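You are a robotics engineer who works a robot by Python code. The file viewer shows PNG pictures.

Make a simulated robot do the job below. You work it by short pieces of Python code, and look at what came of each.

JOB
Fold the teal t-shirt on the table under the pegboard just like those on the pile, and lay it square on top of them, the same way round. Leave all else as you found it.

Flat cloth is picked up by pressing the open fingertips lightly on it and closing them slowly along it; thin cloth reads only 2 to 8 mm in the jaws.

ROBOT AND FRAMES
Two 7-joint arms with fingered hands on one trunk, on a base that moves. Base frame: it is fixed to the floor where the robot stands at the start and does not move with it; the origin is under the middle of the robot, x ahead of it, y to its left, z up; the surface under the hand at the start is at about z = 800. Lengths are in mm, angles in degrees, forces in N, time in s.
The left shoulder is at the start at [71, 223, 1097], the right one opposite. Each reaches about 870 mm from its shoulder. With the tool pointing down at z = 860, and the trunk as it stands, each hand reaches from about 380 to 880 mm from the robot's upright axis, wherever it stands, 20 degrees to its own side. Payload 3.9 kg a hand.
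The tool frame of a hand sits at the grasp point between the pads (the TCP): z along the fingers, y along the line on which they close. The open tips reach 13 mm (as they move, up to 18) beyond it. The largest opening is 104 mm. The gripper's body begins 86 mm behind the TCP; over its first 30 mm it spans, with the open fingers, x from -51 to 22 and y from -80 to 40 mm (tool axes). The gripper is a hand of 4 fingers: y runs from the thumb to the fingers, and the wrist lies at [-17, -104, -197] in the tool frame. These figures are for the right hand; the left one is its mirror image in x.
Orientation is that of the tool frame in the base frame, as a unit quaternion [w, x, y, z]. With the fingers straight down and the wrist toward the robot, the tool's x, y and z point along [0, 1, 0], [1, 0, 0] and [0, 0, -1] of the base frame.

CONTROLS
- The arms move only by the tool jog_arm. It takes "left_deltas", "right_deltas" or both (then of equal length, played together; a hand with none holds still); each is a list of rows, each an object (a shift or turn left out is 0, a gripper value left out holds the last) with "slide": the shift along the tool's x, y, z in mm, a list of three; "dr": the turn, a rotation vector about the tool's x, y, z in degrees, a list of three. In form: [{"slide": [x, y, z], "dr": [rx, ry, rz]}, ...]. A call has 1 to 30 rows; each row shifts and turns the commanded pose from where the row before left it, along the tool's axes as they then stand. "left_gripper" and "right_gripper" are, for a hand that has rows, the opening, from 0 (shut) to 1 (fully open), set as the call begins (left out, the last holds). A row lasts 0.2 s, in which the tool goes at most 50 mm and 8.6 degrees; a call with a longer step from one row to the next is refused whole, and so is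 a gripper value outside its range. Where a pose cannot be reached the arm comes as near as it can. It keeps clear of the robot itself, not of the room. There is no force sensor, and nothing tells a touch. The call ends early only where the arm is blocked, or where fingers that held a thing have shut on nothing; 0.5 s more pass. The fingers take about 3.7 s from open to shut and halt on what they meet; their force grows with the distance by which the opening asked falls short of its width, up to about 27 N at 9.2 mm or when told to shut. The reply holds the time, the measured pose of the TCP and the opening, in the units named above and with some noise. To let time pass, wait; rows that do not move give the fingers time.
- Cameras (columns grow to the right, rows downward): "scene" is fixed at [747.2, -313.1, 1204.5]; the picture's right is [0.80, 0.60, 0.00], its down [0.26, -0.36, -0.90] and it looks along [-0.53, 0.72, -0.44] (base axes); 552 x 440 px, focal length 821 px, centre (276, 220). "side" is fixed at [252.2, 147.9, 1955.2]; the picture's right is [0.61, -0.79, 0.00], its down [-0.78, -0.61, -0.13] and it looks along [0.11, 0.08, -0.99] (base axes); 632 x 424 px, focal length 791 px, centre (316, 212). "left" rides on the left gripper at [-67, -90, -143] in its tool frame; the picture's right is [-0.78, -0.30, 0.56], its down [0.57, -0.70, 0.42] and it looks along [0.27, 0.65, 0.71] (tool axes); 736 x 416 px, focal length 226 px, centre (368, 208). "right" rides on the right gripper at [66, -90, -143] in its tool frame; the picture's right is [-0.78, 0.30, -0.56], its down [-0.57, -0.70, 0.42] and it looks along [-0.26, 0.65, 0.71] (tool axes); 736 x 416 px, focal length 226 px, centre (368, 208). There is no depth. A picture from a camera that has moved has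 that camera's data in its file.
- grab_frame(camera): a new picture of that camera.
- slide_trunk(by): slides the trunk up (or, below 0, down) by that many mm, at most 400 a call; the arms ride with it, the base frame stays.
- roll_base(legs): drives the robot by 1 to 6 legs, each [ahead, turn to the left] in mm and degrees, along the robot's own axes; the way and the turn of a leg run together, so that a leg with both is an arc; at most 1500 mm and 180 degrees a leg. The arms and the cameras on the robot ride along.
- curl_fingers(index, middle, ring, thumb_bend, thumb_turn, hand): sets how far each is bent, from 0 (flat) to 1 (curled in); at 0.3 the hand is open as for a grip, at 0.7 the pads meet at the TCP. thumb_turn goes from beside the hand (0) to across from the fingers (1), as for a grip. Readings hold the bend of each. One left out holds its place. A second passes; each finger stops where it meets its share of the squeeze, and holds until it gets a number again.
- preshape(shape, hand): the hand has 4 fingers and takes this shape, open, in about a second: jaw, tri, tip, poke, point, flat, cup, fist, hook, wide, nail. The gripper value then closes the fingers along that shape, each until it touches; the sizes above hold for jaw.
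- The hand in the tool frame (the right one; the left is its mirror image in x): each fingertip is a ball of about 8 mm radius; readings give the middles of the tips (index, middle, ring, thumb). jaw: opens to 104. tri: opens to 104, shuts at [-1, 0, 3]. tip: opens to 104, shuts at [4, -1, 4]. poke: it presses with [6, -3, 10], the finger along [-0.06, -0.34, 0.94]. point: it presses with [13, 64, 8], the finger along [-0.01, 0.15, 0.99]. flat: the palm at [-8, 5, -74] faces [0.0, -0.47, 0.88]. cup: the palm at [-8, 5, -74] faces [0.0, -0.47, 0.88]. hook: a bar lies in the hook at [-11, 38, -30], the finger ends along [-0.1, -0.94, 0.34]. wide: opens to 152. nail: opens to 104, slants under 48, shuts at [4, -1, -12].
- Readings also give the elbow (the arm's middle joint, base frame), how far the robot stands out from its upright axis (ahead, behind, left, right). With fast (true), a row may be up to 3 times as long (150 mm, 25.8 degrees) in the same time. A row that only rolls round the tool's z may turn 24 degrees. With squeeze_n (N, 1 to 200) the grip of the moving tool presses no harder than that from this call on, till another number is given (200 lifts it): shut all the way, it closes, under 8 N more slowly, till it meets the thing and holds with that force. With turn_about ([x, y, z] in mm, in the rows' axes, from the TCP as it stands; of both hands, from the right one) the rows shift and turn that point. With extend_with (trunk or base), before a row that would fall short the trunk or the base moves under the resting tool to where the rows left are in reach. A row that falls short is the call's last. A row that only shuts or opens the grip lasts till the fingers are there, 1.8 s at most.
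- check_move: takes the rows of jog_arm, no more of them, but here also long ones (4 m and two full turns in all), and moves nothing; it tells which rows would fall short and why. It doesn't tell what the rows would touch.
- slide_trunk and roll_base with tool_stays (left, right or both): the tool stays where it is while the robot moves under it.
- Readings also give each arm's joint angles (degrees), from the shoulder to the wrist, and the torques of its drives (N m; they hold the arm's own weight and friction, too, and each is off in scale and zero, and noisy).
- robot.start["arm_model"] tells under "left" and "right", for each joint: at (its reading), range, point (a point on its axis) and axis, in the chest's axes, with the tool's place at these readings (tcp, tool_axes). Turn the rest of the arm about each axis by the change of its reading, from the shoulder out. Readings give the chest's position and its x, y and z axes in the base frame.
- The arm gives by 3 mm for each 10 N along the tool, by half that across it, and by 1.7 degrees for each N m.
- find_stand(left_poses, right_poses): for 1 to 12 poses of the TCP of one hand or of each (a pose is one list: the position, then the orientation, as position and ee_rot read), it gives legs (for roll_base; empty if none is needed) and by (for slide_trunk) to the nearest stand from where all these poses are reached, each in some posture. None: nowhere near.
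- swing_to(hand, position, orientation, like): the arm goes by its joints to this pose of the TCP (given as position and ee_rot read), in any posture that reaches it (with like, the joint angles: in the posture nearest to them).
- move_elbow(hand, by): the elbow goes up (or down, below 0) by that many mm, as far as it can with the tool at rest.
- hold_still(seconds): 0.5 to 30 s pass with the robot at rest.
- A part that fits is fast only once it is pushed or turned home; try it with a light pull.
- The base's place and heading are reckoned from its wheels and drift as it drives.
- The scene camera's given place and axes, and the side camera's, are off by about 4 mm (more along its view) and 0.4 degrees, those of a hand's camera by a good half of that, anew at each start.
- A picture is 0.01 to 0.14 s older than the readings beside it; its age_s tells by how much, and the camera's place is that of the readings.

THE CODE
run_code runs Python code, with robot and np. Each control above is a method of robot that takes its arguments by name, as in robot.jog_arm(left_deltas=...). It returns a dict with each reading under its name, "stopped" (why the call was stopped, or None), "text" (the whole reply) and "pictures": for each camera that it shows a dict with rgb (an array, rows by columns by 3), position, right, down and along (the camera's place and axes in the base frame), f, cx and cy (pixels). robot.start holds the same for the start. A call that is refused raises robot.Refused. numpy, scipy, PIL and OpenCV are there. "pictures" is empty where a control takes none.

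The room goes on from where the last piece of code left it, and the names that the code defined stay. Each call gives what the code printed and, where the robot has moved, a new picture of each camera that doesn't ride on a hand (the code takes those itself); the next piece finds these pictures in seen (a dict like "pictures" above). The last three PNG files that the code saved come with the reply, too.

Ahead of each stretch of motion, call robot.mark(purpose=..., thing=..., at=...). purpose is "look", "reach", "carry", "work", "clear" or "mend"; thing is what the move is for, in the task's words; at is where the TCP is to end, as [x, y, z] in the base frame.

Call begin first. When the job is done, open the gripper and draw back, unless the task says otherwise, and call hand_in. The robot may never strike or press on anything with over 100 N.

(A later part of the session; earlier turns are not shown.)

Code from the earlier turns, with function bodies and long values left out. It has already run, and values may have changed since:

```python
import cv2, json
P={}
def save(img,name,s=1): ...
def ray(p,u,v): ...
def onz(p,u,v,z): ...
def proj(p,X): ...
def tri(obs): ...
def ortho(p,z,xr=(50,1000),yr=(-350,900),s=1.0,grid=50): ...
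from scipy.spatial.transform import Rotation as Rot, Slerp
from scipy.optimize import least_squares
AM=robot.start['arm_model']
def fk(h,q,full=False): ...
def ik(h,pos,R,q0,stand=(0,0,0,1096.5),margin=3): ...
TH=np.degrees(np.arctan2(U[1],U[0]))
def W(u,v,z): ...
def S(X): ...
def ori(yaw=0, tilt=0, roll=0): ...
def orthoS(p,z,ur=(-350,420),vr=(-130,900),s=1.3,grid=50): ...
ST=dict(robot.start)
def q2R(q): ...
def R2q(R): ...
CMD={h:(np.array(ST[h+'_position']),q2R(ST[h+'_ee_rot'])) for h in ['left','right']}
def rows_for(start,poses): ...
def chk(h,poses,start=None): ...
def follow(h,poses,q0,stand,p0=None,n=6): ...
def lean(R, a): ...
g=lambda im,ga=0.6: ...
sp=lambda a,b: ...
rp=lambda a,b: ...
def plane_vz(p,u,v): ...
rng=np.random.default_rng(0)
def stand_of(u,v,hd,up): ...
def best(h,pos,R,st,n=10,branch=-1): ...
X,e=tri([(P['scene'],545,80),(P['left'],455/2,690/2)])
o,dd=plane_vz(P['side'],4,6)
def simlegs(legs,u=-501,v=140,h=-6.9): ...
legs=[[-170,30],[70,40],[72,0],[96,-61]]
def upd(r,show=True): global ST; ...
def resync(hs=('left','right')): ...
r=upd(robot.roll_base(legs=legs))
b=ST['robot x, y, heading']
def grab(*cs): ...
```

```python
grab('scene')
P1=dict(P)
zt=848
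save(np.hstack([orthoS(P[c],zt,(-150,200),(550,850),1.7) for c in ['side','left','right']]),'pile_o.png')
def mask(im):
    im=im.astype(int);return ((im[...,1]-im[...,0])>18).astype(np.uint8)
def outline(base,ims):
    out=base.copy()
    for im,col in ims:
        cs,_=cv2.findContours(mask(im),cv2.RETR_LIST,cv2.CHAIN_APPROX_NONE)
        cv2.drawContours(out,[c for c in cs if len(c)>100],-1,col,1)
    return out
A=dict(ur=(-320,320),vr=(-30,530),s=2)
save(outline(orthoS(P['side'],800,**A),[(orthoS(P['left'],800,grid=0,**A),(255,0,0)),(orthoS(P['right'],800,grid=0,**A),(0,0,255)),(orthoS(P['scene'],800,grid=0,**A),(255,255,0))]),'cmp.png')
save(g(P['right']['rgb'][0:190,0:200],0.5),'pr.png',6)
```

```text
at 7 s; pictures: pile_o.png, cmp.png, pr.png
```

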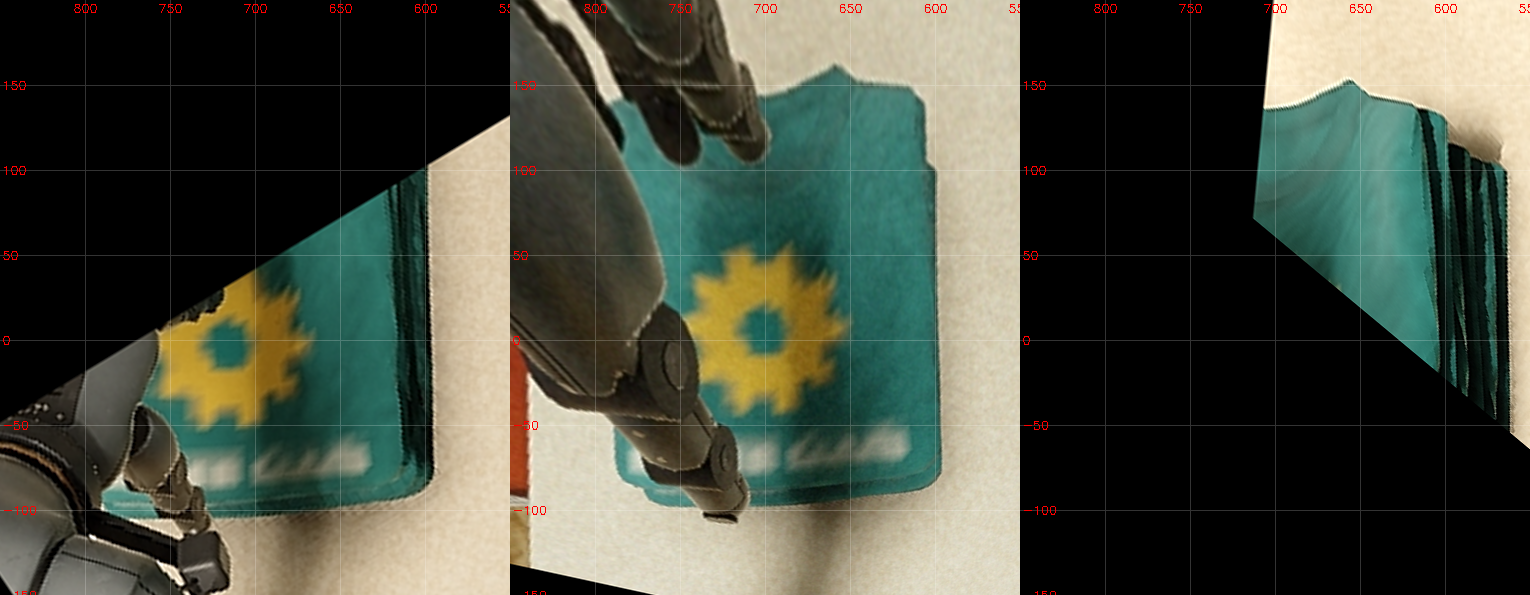

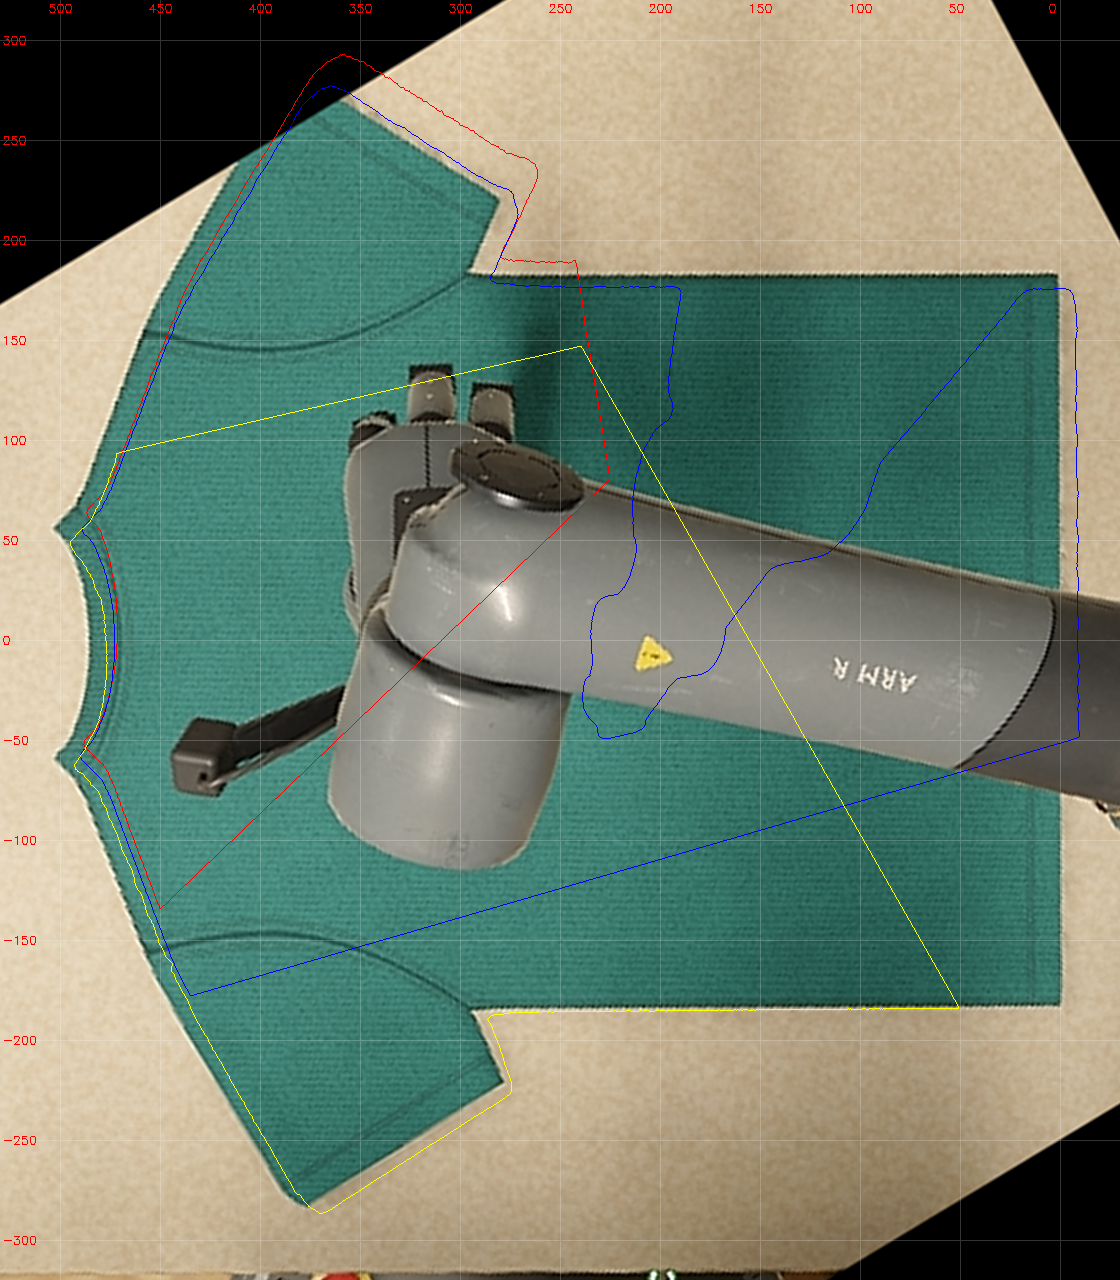

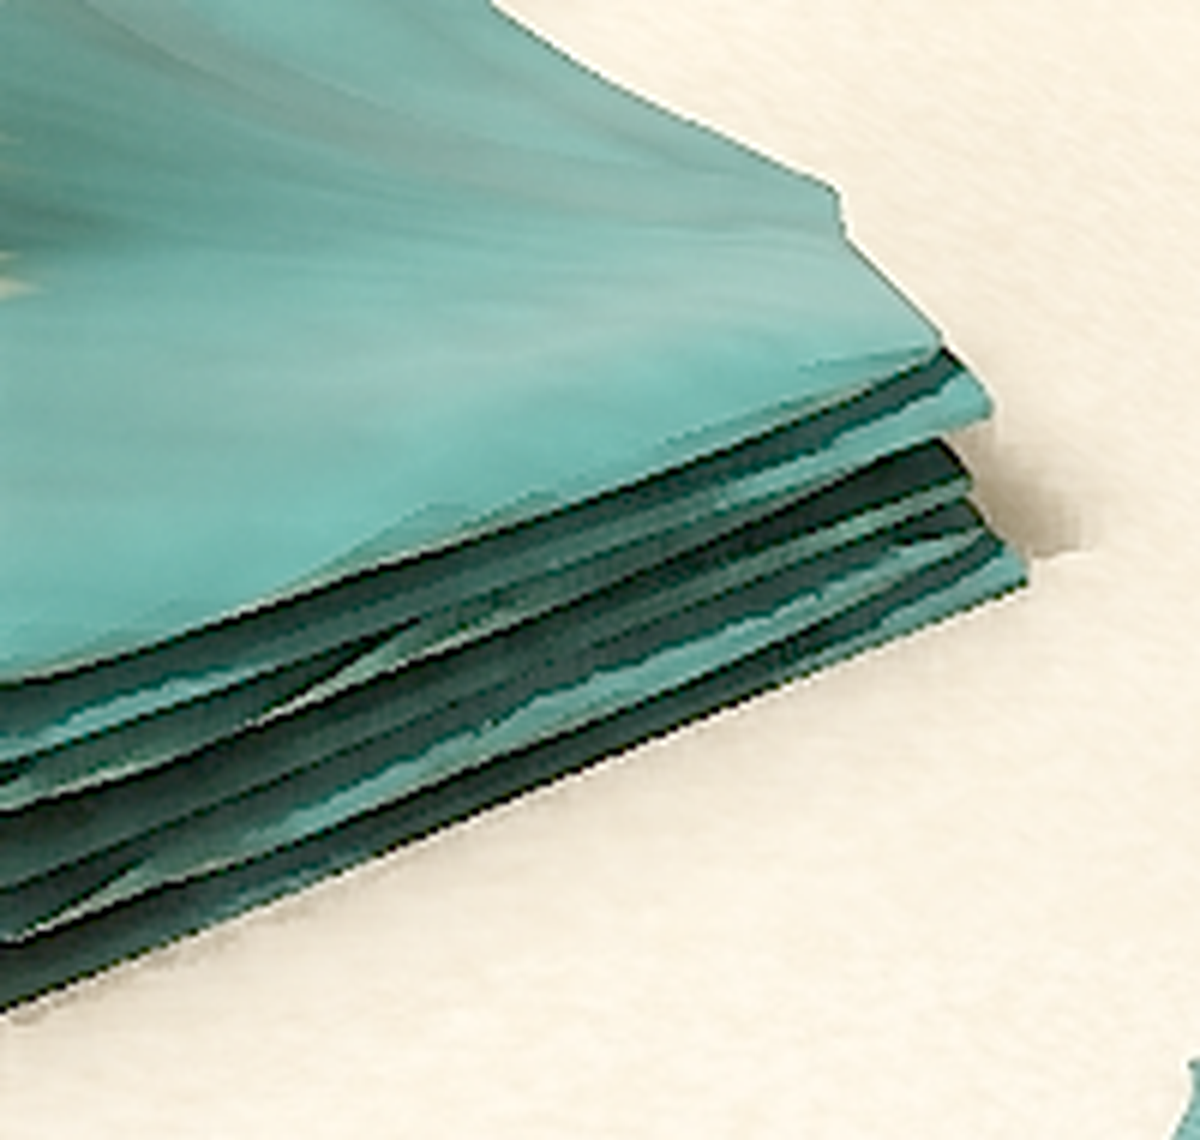

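```python
def stand_now():
    c=ST['chest position'];ax=np.array(ST['chest axes']);return (c[0],c[1],np.degrees(np.arctan2(ax[0][1],ax[0][0])),c[2])
def fkw(h,q,st=None):
    x,y,hd,cz=st or stand_now();Rb=Rot.from_euler('z',hd,degrees=True).as_matrix()
    T,RT,pts=fk(h,q,True);return Rb@T+[x,y,cz],Rb@RT,pts@Rb.T+[x,y,cz]
print(S(fkw('right',ST['right_joint angles'])[0]),S(ST['right_position']))
st=stand_now()
for yaw in (90,80,70):
    print(yaw,best('right',W(165,29,812),ori(yaw),st,16),best('right',W(165,29,900),ori(yaw),st,16))
q1,e=ik('right',W(150,50,910),ori(75),np.array([62,40,-40,66,88,-85,-55.]),st);print(q1.round(),e)
q0=np.array(ST['right_joint angles'])
for s in np.linspace(0,1,11):
    T,R,pts=fkw('right',q0+(q1-q0)*s);print(S(T).round(),'el',S(pts[3]).round(),'wr',S(pts[5]).round())
```

```text
[ -6.25432368 300.32661443 980.83261915] [ -6.17477202 300.76948605 980.6       ]
90 (24, 6, [56, 40, -29, 53, 90, -90, -76], [-171, -70, 1012]) (19, 6, [62, 45, -28, 58, 95, -96, -69], [-167, -83, 1046])
80 (34, 6, [53, 47, -35, 62, 96, -80, -64], [-189, -100, 1014]) (32, 6, [62, 55, -41, 66, 105, -83, -59], [-186, -117, 1066])
70 (41, 6, [50, 51, -35, 70, 94, -73, -52], [-205, -119, 1009]) (33, 6, [54, 53, -29, 74, 93, -82, -46], [-199, -123, 1033])
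[ 54.  53. -29.  78.  95. -84. -47.] 0.0014684173451161798
[ -6. 300. 981.] el [-148.  -59. 1140.] wr [-110.  280. 1177.]
[ -59.  376. 1012.] el [-150.  -65. 1128.] wr [ -96.  265. 1201.]
[ -83.  429. 1102.] el [-153.  -72. 1116.] wr [ -74.  243. 1225.]
[ -53.  436. 1222.] el [-157.  -79. 1105.] wr [ -44.  214. 1244.]
[  32.  387. 1323.] el [-161.  -85. 1094.] wr [  -8.  178. 1255.]
[ 149.  293. 1360.] el [-166.  -92. 1083.] wr [  29.  137. 1255.]
[ 255.  184. 1316.] el [-171.  -98. 1072.] wr [  65.   93. 1243.]
[ 315.   92. 1206.] el [-177. -105. 1062.] wr [  96.   49. 1219.]
[ 309.   41. 1072.] el [-184. -111. 1052.] wr [ 119.    8. 1185.]
[245.  34. 963.] el [-191. -117. 1043.] wr [ 133.  -27. 1146.]
[150.  50. 910.] el [-199. -124. 1034.] wr [ 139.  -55. 1107.]
at 7 s; pictures: none, as the robot has not moved
```

```python
tp=W(70,70,930);tR=ori(65)
q1,e=ik('right',tp,tR,np.array([50,55,-35,90,90,-85,-40.]),st);print(q1.round(),e,S(fkw('right',q1)[2][3]))
robot.mark(purpose='reach',thing='teal t-shirt, far hem corner',at=W(168,29,815).tolist())
try:
    r=upd(robot.swing_to(hand='right',position=tp.tolist(),orientation=[float(x) for x in R2q(tR)],like=[float(x) for x in q1]));resync(['right'])
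except robot.Refused as ex: print('refused',ex)
```

```text
[ 39.  65. -22. 108.  93. -76. -23.] 0.0018158171198630058 [-263.90288616 -178.8185011  1026.98474442]
t 12.1 stopped stopped (right hand): the arm was blocked; the commanded pose is now the measured one
left uvz [-52.6 672.7 964.3] open 103.6 q [1.5, 52.3, 21.6, 134.4, 54.8, -97.3, 23.9] elbow [-420.  735.  930.]
right uvz [132.4 121.7 963.5] open 103.9 q [45.1, 60.4, -30.3, 111.7, 68.6, -64.9, -11.6] elbow [-236. -158. 1026.]
at 12 s; pictures: scene, side
```

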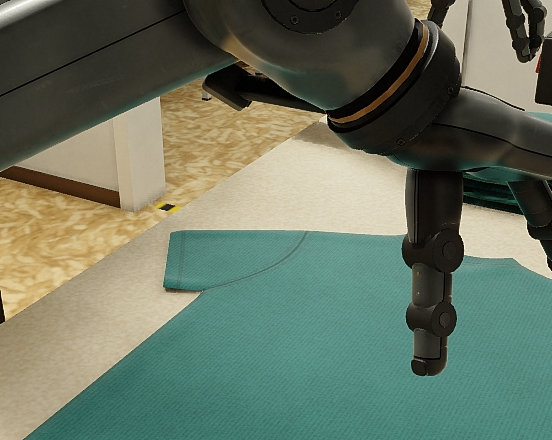

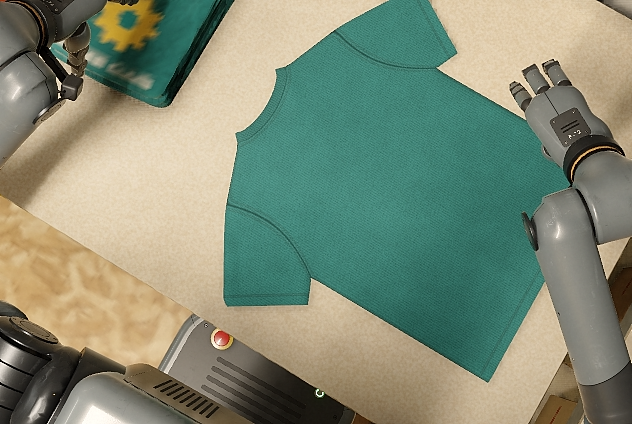

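```python
print(r['text'])
grab('right','left','side')
print(ST['right_joint torques'],ST['right_joint angles'])
T,R,pts=fkw('right',ST['right_joint angles']);print(S(pts).round());print(R.round(2))
save(g(P['right']['rgb'],0.8),'right.png',2);save(g(P['side']['rgb'][200:424,450:632]),'s1.png',5)
```

```text
t: 12.1
left_position: [381.6, 582.7, 964.3]
left_ee_rot: [0.004, 0.651, 0.759, 0.001]
left_opening: 103.6
left_shape: jaw
left_bend: [0.3, 0.3, 0.3, 0.3, 0.98]
left_fingertips: [[-11.9, 58.6, 2.8], [11.1, 60.3, 3.5], [34.6, 60.0, 0.2], [0.0, -60.7, 1.1]]
left_joint angles: [1.5, 52.3, 21.6, 134.4, 54.8, -97.3, 23.9]
left_joint torques: [8.5, 8.7, 3.64, 4.18, -0.93, 0.9, -0.02]
left_elbow: [9.0, 600.9, 930.0]
right_position: [630.9, 57.6, 963.5]
right_ee_rot: [0.162, 0.214, 0.963, 0.014]
right_opening: 103.9
right_shape: jaw
right_bend: [0.3, 0.3, 0.3, 0.3, 0.98]
right_fingertips: [[12.3, 58.6, 2.7], [-11.4, 60.5, 3.7], [-35.2, 59.9, -0.1], [0.3, -60.8, 0.8]]
right_joint angles: [45.1, 60.4, -30.3, 111.7, 68.6, -64.9, -11.6]
right_joint torques: [20.58, 8.02, 9.17, 1.21, -1.2, 1.34, 0.14]
right_elbow: [298.8, -263.9, 1025.7]
trunk travel left (down, up): [-550.0, 390.0]
robot x, y, heading: [-30.1, 133.3, 8.7]
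stands out: [710.0, 240.0, 540.0, 520.0]
chest position: [-24.2, 132.7, 1096.8]
chest axes: [[0.9885, 0.1513, -0.0002], [-0.1513, 0.9885, -0.0005], [0.0001, 0.0005, 1.0]]
stopped (right hand): the arm was blocked; the commanded pose is now the measured one
[20.58, 8.02, 9.17, 1.21, -1.2, 1.34, 0.14] [45.1, 60.4, -30.3, 111.7, 68.6, -64.9, -11.6]
[[-434.  123. 1097.]
 [-418.   56. 1103.]
 [-371.  -13. 1078.]
 [-236. -158. 1026.]
 [-148.  -93. 1057.]
 [  31.   39. 1145.]
 [  62.   64. 1106.]]
[[-0.86  0.41  0.32]
 [ 0.42  0.91 -0.04]
 [-0.31  0.1  -0.95]]
at 12 s; pictures: right.png, s1.png
```

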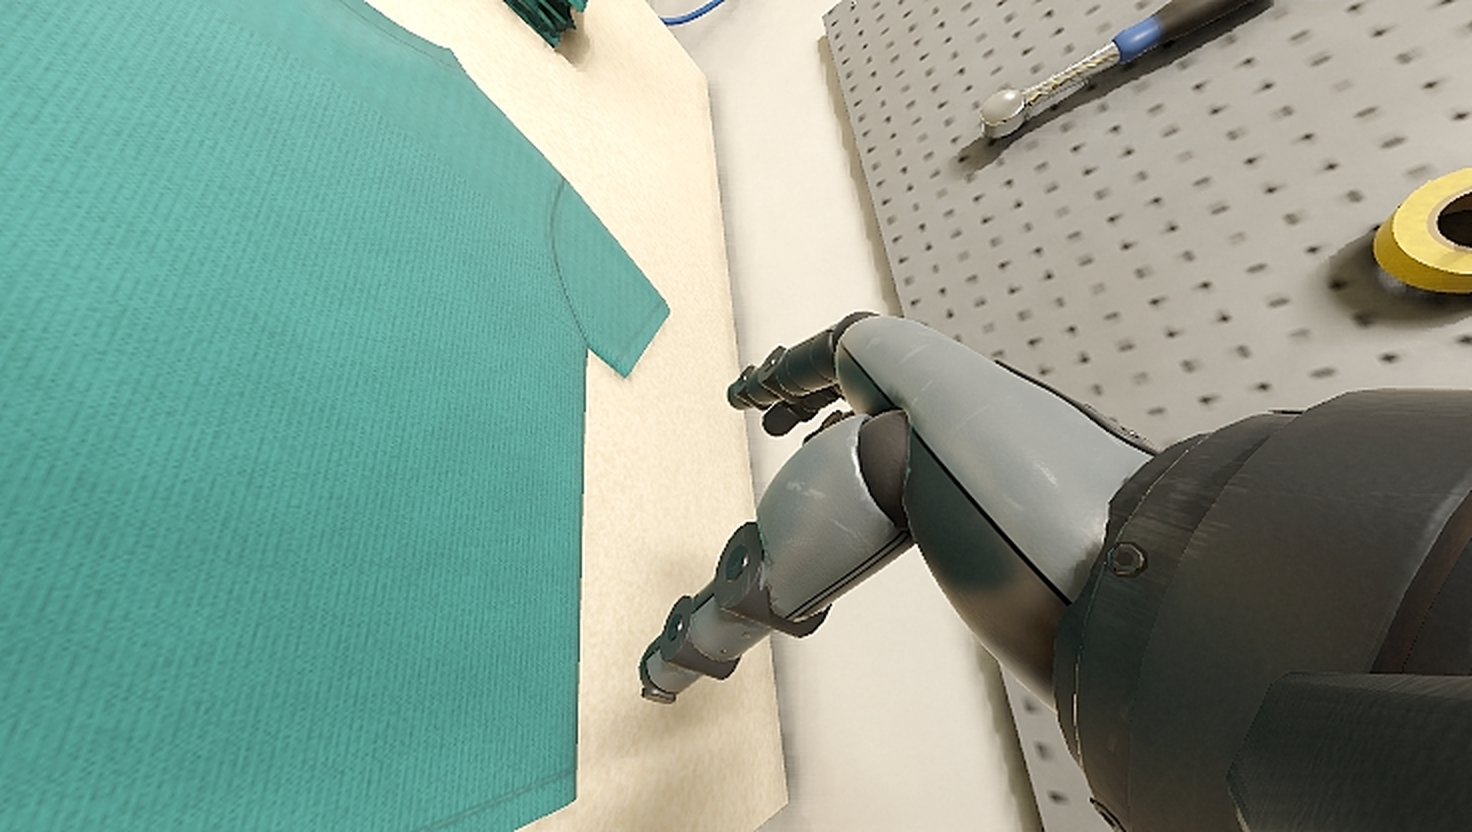

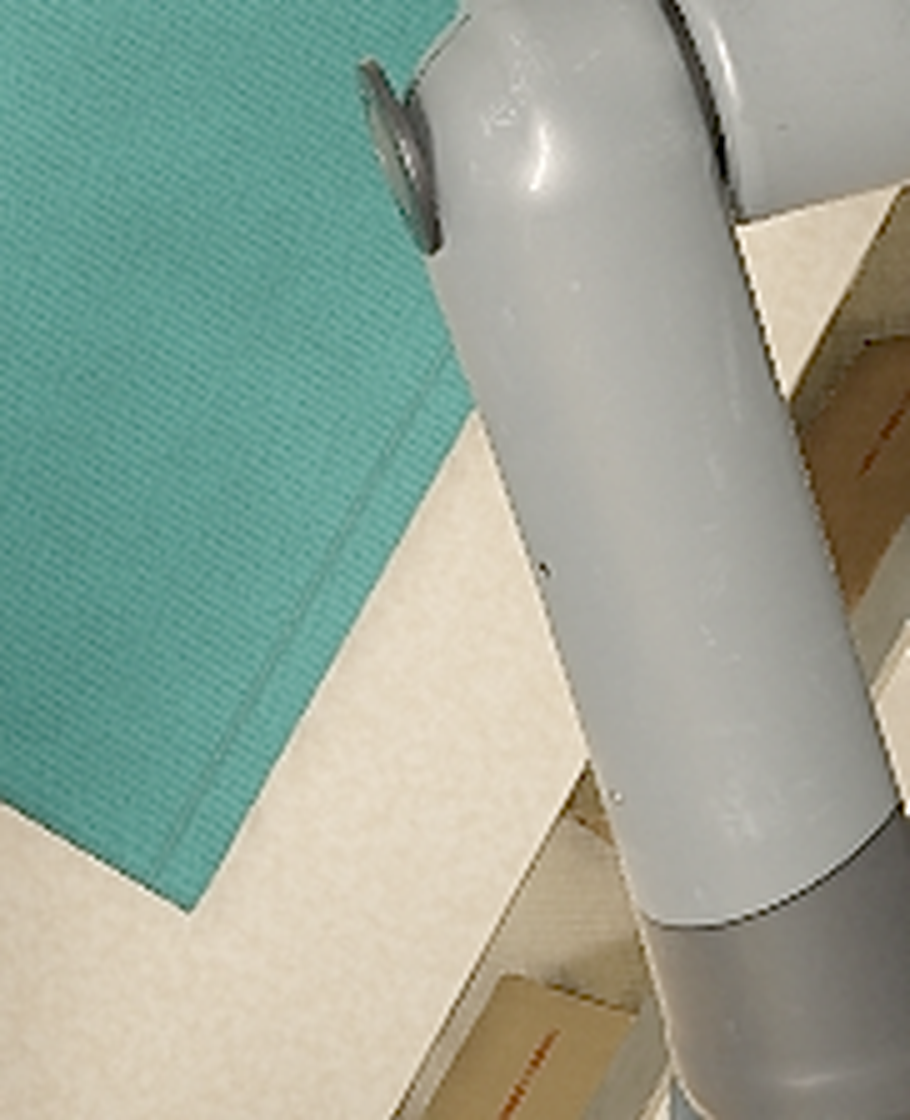

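```python
robot.mark(purpose='mend',thing='right elbow, away from the rack',at=ST['right_position'])
r=upd(robot.move_elbow(hand='right',by=-85));resync(['right']);print(ST['stands out'])
def interp(start,keys,step=40,astep=7.5,n=None):
    # smooth polyline through key poses, evenly timed rows
    ps=[start[0]]+[np.array(k[0],float) for k in keys];Rs=[start[1]]+[k[1] for k in keys]
    c=[0]
    for i in range(1,len(ps)):
        c.append(c[-1]+max(np.linalg.norm(ps[i]-ps[i-1])/step,np.degrees(Rot.from_matrix(Rs[i-1].T@Rs[i]).magnitude())/astep,1e-3))
    c=np.array(c);n=n or int(np.ceil(c[-1]))
    ts=np.linspace(0,c[-1],n+1)[1:];ts[-1]=c[-1]
    sl=Slerp(c,Rot.from_matrix(Rs));ps=np.array(ps)
    return [(np.array([np.interp(t,c,ps[:,k]) for k in range(3)]),sl(t).as_matrix()) for t in ts]
def play(L=None,R=None,lg=None,rg=None,show=True,**kw):
    a={}
    if L is not None:a['left_deltas']=rows_for(CMD['left'],L)
    if R is not None:a['right_deltas']=rows_for(CMD['right'],R)
    if lg is not None:a['left_gripper']=lg
    if rg is not None:a['right_gripper']=rg
    r=robot.jog_arm(**a,**kw);upd(r,show)
    if L is not None:CMD['left']=(np.array(L[-1][0]),L[-1][1])
    if R is not None:CMD['right']=(np.array(R[-1][0]),R[-1][1])
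    if r['stopped']:
        print('STOP',r['stopped']);resync()
    return r
def go(L=None,R=None,step=40,astep=7.5,n=None,**kw):
    ns=[len(interp(CMD[h],k,step,astep)) for h,k in (('left',L),('right',R)) if k is not None]
    n=max(ns+[n or 1])
    return play(interp(CMD['left'],L,step,astep,n) if L is not None else None,interp(CMD['right'],R,step,astep,n) if R is not None else None,**kw)
print(chk('left',[(W(100,520,950),ori()),(W(250,357,870),ori()),(W(250,357,812),ori())]))
print(chk('right',[(W(165,29,870),ori(85)),(W(165,29,812),ori(85))]))
```

```text
t 12.8 stopped stopped (right hand): the arm was blocked; the commanded pose is now the measured one
left uvz [-52.5 672.4 964.5] open 103.6 q [1.5, 52.3, 21.6, 134.4, 54.8, -97.3, 23.9] elbow [-419.  735.  930.]
right uvz [132.7 121.7 964.2] open 103.9 q [45.0, 60.0, -30.0, 111.6, 68.4, -65.2, -11.7] elbow [-235. -157. 1025.]
[710.0, 240.0, 540.0, 520.0]
every row is in reach
left fingertips at the last pose, as now bent (base frame): [[780.0, 300.0, 809.0], [778.0, 323.0, 808.0], [776.0, 347.0, 812.0], [661.0, 298.0, 811.0]]
every row is in reach
right fingertips at the last pose, as now bent (base frame): [[660.0, 27.0, 810.0], [683.0, 29.0, 809.0], [707.0, 30.0, 813.0], [676.0, -91.0, 812.0]]
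at 13 s; pictures: scene, side
```

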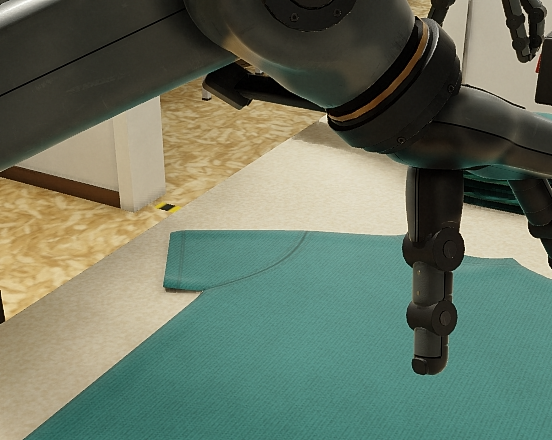

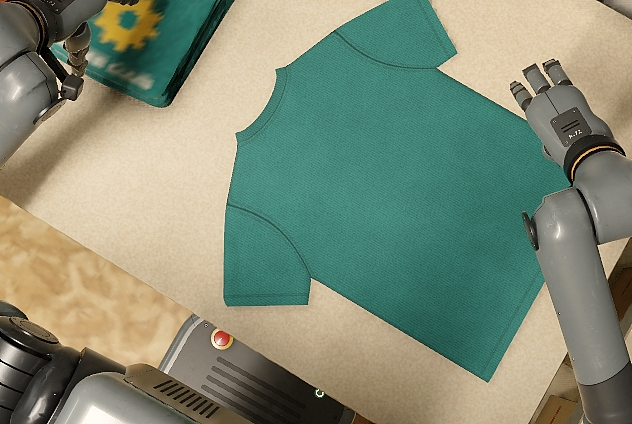

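```python
print(ST['right_joint torques'])
keys=[(W(170,135,960),ori(62))]
def preview(h,poses,st=None,q=None):
    q=np.array(ST[h+'_joint angles']) if q is None else q;st=st or stand_now();out=[]
    for p,R in poses:
        q,e=ik(h,p,R,q,st);out.append(S(fkw(h,q,st)[2][3]).round().astype(int).tolist()+[round(e)])
    return out,q
print(preview('right',interp(CMD['right'],keys,15,4)))
robot.mark(purpose='reach',thing='teal t-shirt, far hem corner',at=W(165,29,815).tolist())
r=go(R=keys,step=15,astep=4,rg=0.6);print(ST['stands out'],ST['right_fingertips'],ST['right_joint torques'])
```

```text
[20.19, 7.83, 8.45, 0.8, -1.13, 1.43, 0.1]
([[-223, -147, 1028, 0], [-210, -136, 1031, 0], [-198, -123, 1035, 0], [-186, -109, 1040, 0], [-174, -94, 1046, 0]], array([ 60.47225643,  47.85704878, -33.00799506,  82.7252021 ,
        85.10214972, -78.94974651, -22.59717909]))
t 14.3 stopped None
left uvz [-52.5 672.2 964.4] open 103.6 q [1.5, 52.3, 21.6, 134.4, 54.7, -97.3, 23.9] elbow [-420.  735.  930.]
right uvz [169.3 135.1 960.6] open 64.7 q [60.9, 48.1, -33.4, 82.5, 85.7, -79.1, -22.4] elbow [-173.  -94. 1048.]
[740.0, 240.0, 540.0, 460.0] [[10.2, 39.1, 3.9], [-10.8, 39.2, 4.0], [-33.0, 39.6, -0.3], [0.1, -39.8, 3.1]] [23.62, 8.65, 7.86, 2.41, -0.67, 1.32, 0.11]
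at 14 s; pictures: scene, side
```

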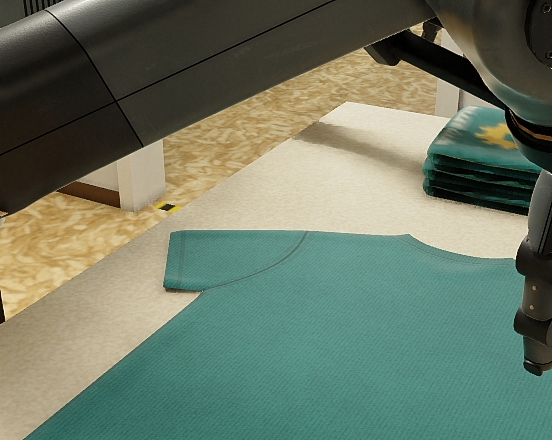

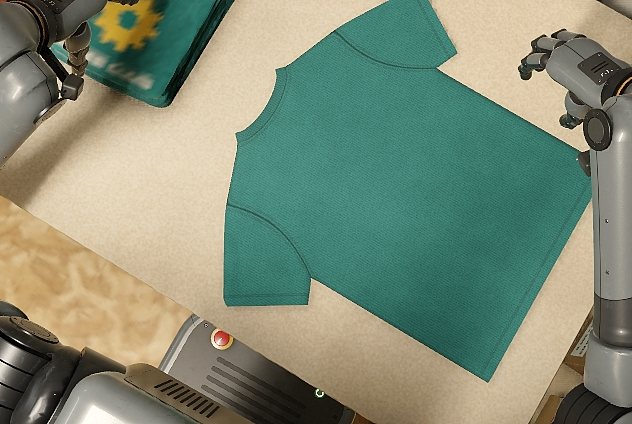

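```python
def swivel(h,q,dz,st=None):
    st=st or stand_now();T,R,pts=fkw(h,q,st);z0=pts[3][2];q=np.array(q,float);rg=np.array(AM[h]['range'])
    def f(x):
        T2,R2,p2=fkw(h,x,st);return np.r_[T2-T,200*Rot.from_matrix(R2@R.T).as_rotvec(),0.3*(p2[3][2]-z0-dz),0.005*(x-q)]
    return least_squares(f,q,bounds=(rg[:,0]+2,rg[:,1]-2)).x
def pv(h,start,keys,q,st=None,tag=''):
    st=st or stand_now();p=start;rg=np.array(AM[h]['range'])
    for k in keys:
        o,q=preview(h,interp(p,[k],30,6),st,q);p=k;o=np.array(o)
        mg=np.minimum(q-rg[:,0],rg[:,1]-q)
        print(tag,S(k[0]).round(),'elbow',o[-1,:3],'min v',o[:,1].min(),'max v',o[:,1].max(),'err',o[:,3].max(),'margin',int(mg.min()),'j',mg.argmin()+1)
    return q
for dz in (0,-70,-110):
  for yaw in (85,):
    q=swivel('right',ST['right_joint angles'],dz);print('dz',dz,q.round())
    keys=[(W(165,29,870),ori(yaw)),(W(165,29,812),ori(yaw)),(W(100,29,880),lean(ori(yaw),20)),(W(30,29,830),lean(ori(yaw),40)),(W(-10,29,900),lean(ori(yaw),20))]
    q=pv('right',CMD['right'],keys,q)
    st2=list(stand_now());st2[3]+=150
    q=pv('right',(keys[-1][0]+[0,0,150],keys[-1][1]),[(W(-170,29,870),ori(yaw)),(W(-170,29,812),ori(yaw)),(W(-100,29,880),lean(ori(yaw),-12)),(W(-30,29,830),lean(ori(yaw),-20))],q,st2,'  up')
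```

```text
dz 0 [ 61.  48. -33.  82.  86. -79. -22.]
 [165.  29. 870.] elbow [-178  -96 1033] min v -102 max v -96 err 0 margin 26 j 6
 [165.  29. 812.] elbow [-180  -88 1013] min v -93 max v -88 err 0 margin 30 j 6
 [100.  29. 880.] elbow [-289 -185 1001] min v -185 max v -122 err 0 margin 39 j 4
 [ 30.  29. 830.] elbow [-417 -208  971] min v -208 max v -197 err 0 margin 15 j 4
 [-10.  29. 900.] elbow [-384 -224 1022] min v -224 max v -214 err 0 margin 15 j 4
  up [-170.   29.  870.] elbow [-473 -220 1154] min v -225 max v -220 err 0 margin 9 j 4
  up [-170.   29.  812.] elbow [-469 -208 1124] min v -214 max v -208 err 0 margin 16 j 4
  up [-100.   29.  880.] elbow [-379 -201 1116] min v -209 max v -201 err 0 margin 28 j 4
  up [-30.  29. 830.] elbow [-294 -147 1083] min v -186 max v -147 err 0 margin 28 j 6
dz -70 [ 54.  25.  -6.  80.  58. -99. -29.]
 [165.  29. 870.] elbow [-169  -45  988] min v -45 max v -20 err 0 margin 12 j 6
 [165.  29. 812.] elbow [-176  -40  971] min v -43 max v -40 err 0 margin 17 j 6
 [100.  29. 880.] elbow [-267  -81  894] min v -81 max v -57 err 0 margin 18 j 6
 [ 30.  29. 830.] elbow [-407  -64  832] min v -81 max v -64 err 0 margin 16 j 4
 [-10.  29. 900.] elbow [-342  -96  864] min v -96 max v -74 err 0 margin 12 j 6
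  up [-170.   29.  870.] elbow [-508  -73  996] min v -95 max v -73 err 0 margin 10 j 4
  up [-170.   29.  812.] elbow [-514  -66  994] min v -69 max v -66 err 0 margin 18 j 4
  up [-100.   29.  880.] elbow [-395  -82  992] min v -82 max v -72 err 0 margin 6 j 6
  up [-30.  29. 830.] elbow [-308  -66 1011] min v -79 max v -66 err 0 margin 8 j 6
dz -110 [  55.   12.    7.   80.   41. -106.  -36.]
 [165.  29. 870.] elbow [-162  -10  979] min v -10 max v 32 err 0 margin 6 j 6
 [165.  29. 812.] elbow [-170   -9  964] min v -10 max v -9 err 0 margin 12 j 6
 [100.  29. 880.] elbow [-249  -14  876] min v -15 max v -13 err 0 margin 7 j 6
 [ 30.  29. 830.] elbow [-383   15  813] min v -10 max v 15 err 0 margin 17 j 4
 [-10.  29. 900.] elbow [-323  -45  844] min v -45 max v 7 err 0 margin 3 j 6
  up [-170.   29.  870.] elbow [-497  -21  973] min v -44 max v -21 err 0 margin 6 j 6
  up [-170.   29.  812.] elbow [-507  -17  975] min v -19 max v -17 err 0 margin 14 j 6
  up [-100.   29.  880.] elbow [-393  -62  983] min v -62 max v -23 err 0 margin 3 j 6
  up [-30.  29. 830.] elbow [-307  -53 1005] min v -61 max v -53 err 0 margin 6 j 6
at 14 s; pictures: none, as the robot has not moved
```

```python
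for dz in (-55,-65):
    yaw=82
    q=swivel('right',ST['right_joint angles'],dz);print('dz',dz,q.round())
    keys=[(W(165,29,870),ori(yaw)),(W(165,29,812),ori(yaw)),(W(100,29,880),lean(ori(yaw),14)),(W(30,29,830),lean(ori(yaw),28)),(W(0,29,900),lean(ori(yaw),10))]
    q=pv('right',CMD['right'],keys,q)
keys=[(W(130,500,950),ori()),(W(250,357,870),ori()),(W(250,357,812),ori()),(W(100,357,930),lean(ori(),14)),(W(-10,357,830),lean(ori(),28)),(W(-90,357,860),lean(ori(),10))]
q=pv('left',CMD['left'],keys,np.array(ST['left_joint angles']));print(q.round())
```

```text
dz -55 [ 55.  32. -14.  81.  67. -93. -26.]
 [165.  29. 870.] elbow [-178  -67  992] min v -67 max v -50 err 0 margin 17 j 6
 [165.  29. 812.] elbow [-184  -61  975] min v -65 max v -61 err 0 margin 22 j 6
 [100.  29. 880.] elbow [-264 -115  924] min v -115 max v -81 err 0 margin 23 j 6
 [ 30.  29. 830.] elbow [-383 -120  869] min v -123 max v -120 err 0 margin 20 j 4
 [ -0.  29. 900.] elbow [-324 -140  907] min v -140 max v -127 err 0 margin 17 j 6
dz -65 [ 54.  28.  -9.  81.  61. -97. -28.]
 [165.  29. 870.] elbow [-175  -55  985] min v -55 max v -32 err 0 margin 15 j 6
 [165.  29. 812.] elbow [-182  -50  968] min v -53 max v -50 err 0 margin 20 j 6
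 [100.  29. 880.] elbow [-259  -93  910] min v -93 max v -66 err 0 margin 18 j 6
 [ 30.  29. 830.] elbow [-377  -92  851] min v -97 max v -92 err 0 margin 21 j 4
 [ -0.  29. 900.] elbow [-315 -113  887] min v -113 max v -99 err 0 margin 10 j 6
 [130. 500. 950.] elbow [-237  664  966] min v 664 max v 736 err 0 margin 23 j 6
 [250. 357. 870.] elbow [-161  528  997] min v 528 max v 649 err 0 margin 41 j 2
 [250. 357. 812.] elbow [-170  523  977] min v 523 max v 526 err 0 margin 39 j 2
 [100. 357. 930.] elbow [-235  613  923] min v 546 max v 613 err 0 margin 26 j 6
 [-10. 357. 830.] elbow [-361  665  873] min v 625 max v 665 err 0 margin 15 j 4
 [-90. 357. 860.] elbow [-409  571  818] min v 571 max v 663 err 0 margin 3 j 4
[  4.  19. -47. 141. -20. -97.  43.]
at 14 s; pictures: none, as the robot has not moved
```

```python
up=70
st2=list(stand_now());st2[3]+=up
for dz in (-60,-70):
    yaw=80
    q=swivel('right',ST['right_joint angles'],dz);print('dz',dz,q.round())
    keys=[(W(165,29,870),ori(yaw)),(W(165,29,812),ori(yaw)),(W(100,29,880),lean(ori(yaw),14)),(W(30,29,830),lean(ori(yaw),28)),(W(0,29,900),lean(ori(yaw),10))]
    q=pv('right',(CMD['right'][0]+[0,0,up],CMD['right'][1]),keys,q,st2);print(q.round())
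keys=[(W(130,500,950),ori()),(W(250,357,870),ori()),(W(250,357,812),ori()),(W(100,357,930),lean(ori(),14)),(W(-10,357,830),lean(ori(),28)),(W(-90,357,860),lean(ori(),10))]
q=pv('left',(CMD['left'][0]+[0,0,up],CMD['left'][1]),keys,np.array(ST['left_joint angles']),st2);print(q.round())
```

```text
dz -60 [ 55.  30. -11.  81.  64. -95. -27.]
 [165.  29. 870.] elbow [-187  -57 1035] min v -57 max v -40 err 0 margin 23 j 6
 [165.  29. 812.] elbow [-187  -46 1026] min v -52 max v -46 err 0 margin 28 j 6
 [100.  29. 880.] elbow [-285 -102  966] min v -102 max v -67 err 0 margin 29 j 6
 [ 30.  29. 830.] elbow [-406 -101  922] min v -105 max v -101 err 0 margin 26 j 4
 [ -0.  29. 900.] elbow [-354 -125  950] min v -125 max v -108 err 0 margin 22 j 6
[  8.  39.   4. 119.  74. -92. -52.]
dz -70 [ 54.  25.  -6.  80.  58. -99. -29.]
 [165.  29. 870.] elbow [-185  -43 1028] min v -43 max v -19 err 0 margin 20 j 6
 [165.  29. 812.] elbow [-186  -34 1021] min v -39 max v -34 err 0 margin 26 j 6
 [100.  29. 880.] elbow [-281  -76  951] min v -76 max v -51 err 0 margin 24 j 6
 [ 30.  29. 830.] elbow [-402  -69  905] min v -77 max v -69 err 0 margin 26 j 4
 [ -0.  29. 900.] elbow [-347  -92  929] min v -92 max v -76 err 0 margin 16 j 6
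[ 10.  31.   7. 119.  68. -99. -55.]
 [130. 500. 950.] elbow [-260  659 1002] min v 659 max v 735 err 0 margin 30 j 6
 [250. 357. 870.] elbow [-173  515 1039] min v 515 max v 643 err 0 margin 38 j 2
 [250. 357. 812.] elbow [-179  502 1028] min v 502 max v 510 err 0 margin 35 j 2
 [100. 357. 930.] elbow [-268  606  958] min v 530 max v 606 err 0 margin 32 j 4
 [-10. 357. 830.] elbow [-401  648  921] min v 617 max v 648 err 0 margin 25 j 4
 [-90. 357. 860.] elbow [-407  646  919] min v 646 max v 650 err 0 margin 7 j 4
[  5.  35. -55. 136. -18. -86.  61.]
at 14 s; pictures: none, as the robot has not moved
```

```python
robot.mark(purpose='reach',thing='teal t-shirt, far sleeve and hem corner',at=W(250,357,815).tolist())
upd(robot.slide_trunk(by=70),False)
r=upd(robot.move_elbow(hand='right',by=-70));resync()
assert not r['stopped']
r=go(L=[(W(130,490,945),ori()),(W(215,385,885),ori()),(W(248,357,845),ori())],R=[(W(165,45,890),ori(80)),(W(165,30,845),ori(80))],lg=0.45,rg=0.55)
print(ST['stands out'],ST['left_fingertips'],ST['right_fingertips'])
def tips(h):
    R=q2R(ST[h+'_ee_rot']);return np.array(ST[h+'_position'])+np.array(ST[h+'_fingertips'])@R.T
def handview(h,z=802,s=2,marks=True):
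    im=P[h]['rgb'].copy();im=cv2.resize(im,None,fx=s,fy=s,interpolation=cv2.INTER_CUBIC)
    if marks:
        for t in tips(h):
            a=proj(P[h],t)*s;b=proj(P[h],[t[0],t[1],z])*s
            cv2.circle(im,tuple(int(x) for x in a),3,(255,255,0),1);cv2.drawMarker(im,tuple(int(x) for x in b),(255,0,0),0,9,1)
    return im
def hands(name='hands.png',marks=True,crop=True):
    grab('left','right')
    a,b=handview('left',marks=marks),handview('right',marks=marks)
    save(np.hstack([a[130:832,450:1250],b[130:832,222:1022]]) if crop else np.vstack([a,b]),name)
hands()
save(np.hstack([orthoS(P['left'],802,(130,330),(250,470),3),orthoS(P['right'],802,(50,250),(-60,160),3)]),'ho.png')
```

```text
t 16.8 stopped None
left uvz [ -52.2  672.2 1034.2] open 103.6 q [1.6, 52.3, 21.5, 134.4, 54.7, -97.3, 24.0] elbow [-419.  735. 1000.]
right uvz [ 169.8  135.3 1030.5] open 64.7 q [54.2, 27.3, -8.5, 80.6, 60.9, -96.7, -28.0] elbow [-165.  -23. 1052.]
t 19.8 stopped None
left uvz [247.6 358.4 846.2] open 46.5 q [57.0, 14.9, -44.3, 55.1, 24.5, -61.8, 43.0] elbow [-177.  516. 1033.]
right uvz [165.1  29.1 845.9] open 56.6 q [46.9, 30.6, -9.3, 57.4, 69.1, -90.4, -69.8] elbow [-188.  -47. 1028.]
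[830.0, 240.0, 310.0, 420.0] [[-10.6, 31.2, 4.2], [11.4, 30.7, 2.6], [32.1, 30.3, 0.4], [0.1, -31.3, 3.6]] [[9.9, 35.8, 3.1], [-11.0, 35.7, 3.7], [-33.3, 36.4, -0.5], [0.2, -37.9, 3.7]]
at 20 s; pictures: scene, side, hands.png, ho.png
```

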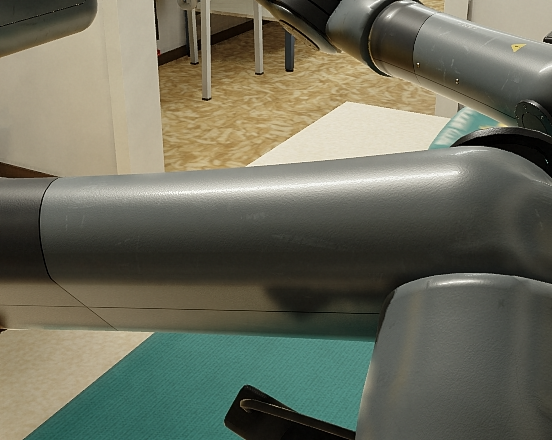

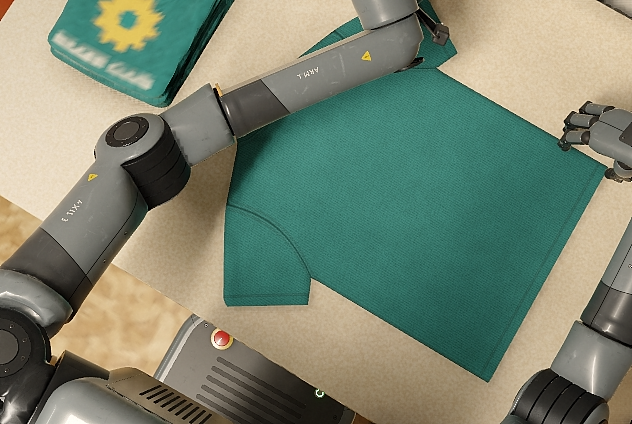

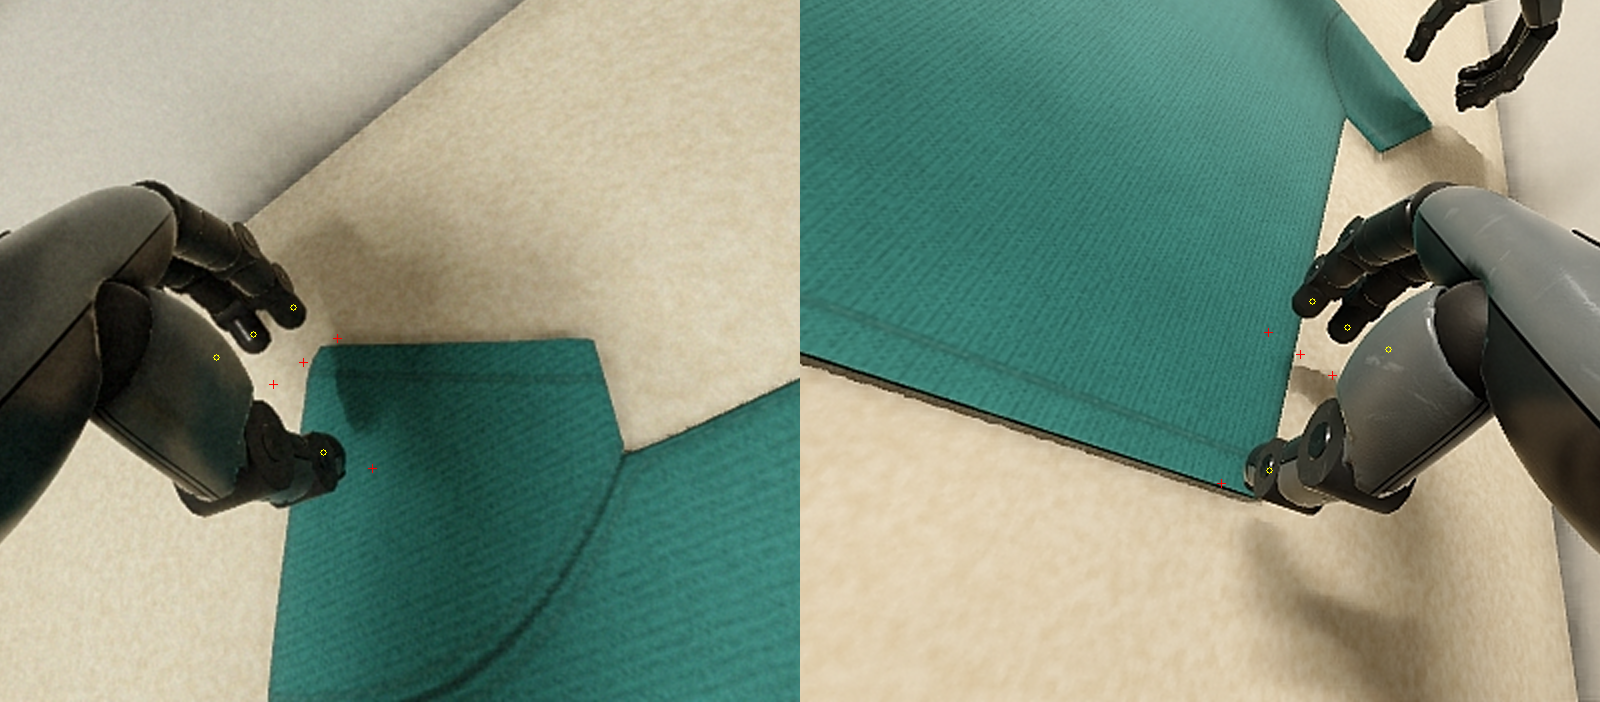

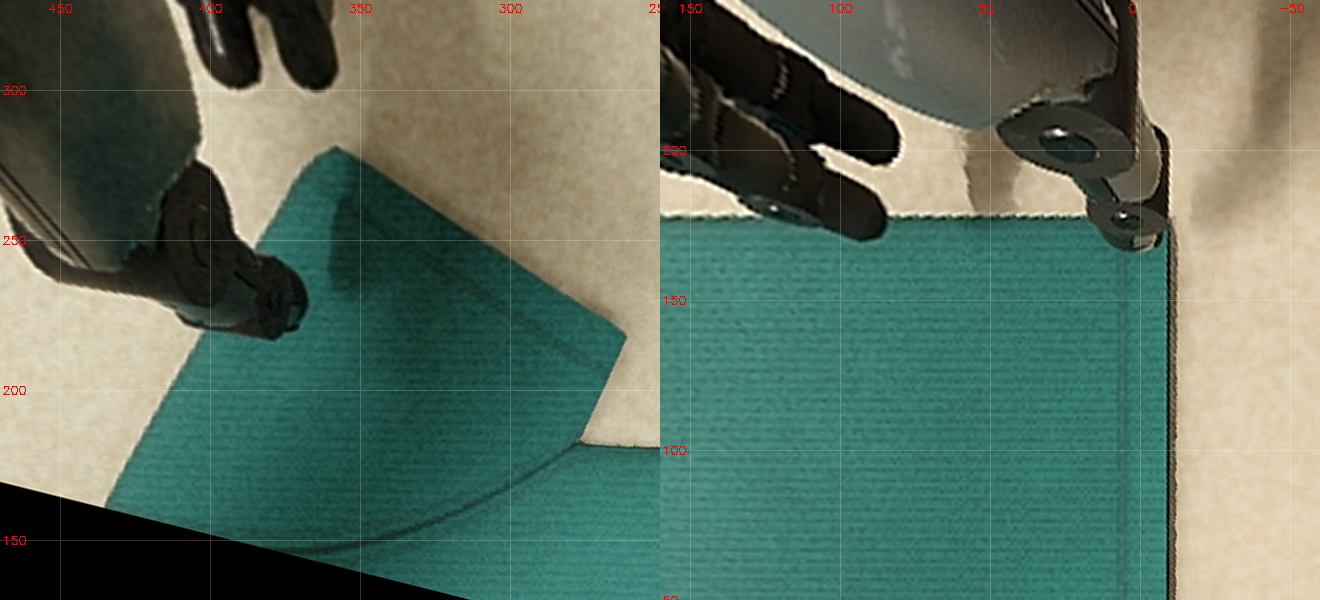

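```python
P2=dict(P)
save(g(P['right']['rgb'][220:340,110:370],0.7),'z1.png',6)
save(g(P['right']['rgb'][60:170,350:490],0.7),'z2.png',8)
# left arm: sleeve features from two poses of the same stand
for nm,a,b in [('armpit',(948/1.6,32/1.6),((624+450)/2,(451+130)/2)),('sl_low',(933/1.6,9/1.6),((594+450)/2,(339+130)/2)),('sl_tip',(797/1.6,70/1.6),((321+450)/2,(347+130)/2))]:
    X,e=tri([(P1['left'],*a),(P2['left'],*b)]);print(nm,S(X).round(1),e)
for nm,a,b in [('armpit',(566/1.6,(993-665.6)/1.6),((1346-800+222)/2,(118+130)/2)),('hem',(728/1.6,(1121-665.6)/1.6),((1272-800+222)/2,(500+130)/2))]:
    X,e=tri([(P1['right'],*a),(P2['right'],*b)]);print(nm,S(X).round(1),e)
X,e=tri([(P2['left'],(624+450)/2,(451+130)/2),(P2['right'],(1346-800+222)/2,(118+130)/2)]);print('armpit LR',S(X).round(1),e)
X,e=tri([(P2['left'],(594+450)/2,(339+130)/2),(P2['right'],(1381-800+222)/2,(151+130)/2)]);print('sleeve low LR',S(X).round(1),e)
print(S(tips('left')).round(1),S(tips('right')).round(1))
```

```text
armpit [186.1 280.3 802.4] [array([ 4., -1.]), array([-8.1, -2.3])]
sl_low [220.3 264.7 806.1] [array([ 4.4, -1. ]), array([-8.4, -1.7])]
sl_tip [286.9 361.8 799.7] [array([2.4, 1. ]), array([-4. , -2.2])]
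armpit [182.6 282.9 799.3] [array([-0.2,  0.5]), array([ 0.6, -0. ])]
hem [181.1  -8.8 800.1] [array([ 0.4, -1.1]), array([-2.9,  0.1])]
armpit LR [181.7 277.5 801.8] [array([1.2, 2.2]), array([0.7, 0.5])]
sleeve low LR [215.7 261.5 806.2] [array([0.5, 0.9]), array([0.4, 0.2])]
[[278.8 347.8 842. ]
 [278.3 369.8 843.8]
 [277.9 390.5 846.1]
 [216.3 358.5 842.5]] [[161.5  66.  842.6]
 [182.1  62.3 842.1]
 [204.2  59.2 846.4]
 [158.4  -8.3 842.3]]
at 20 s; pictures: z1.png, z2.png
```

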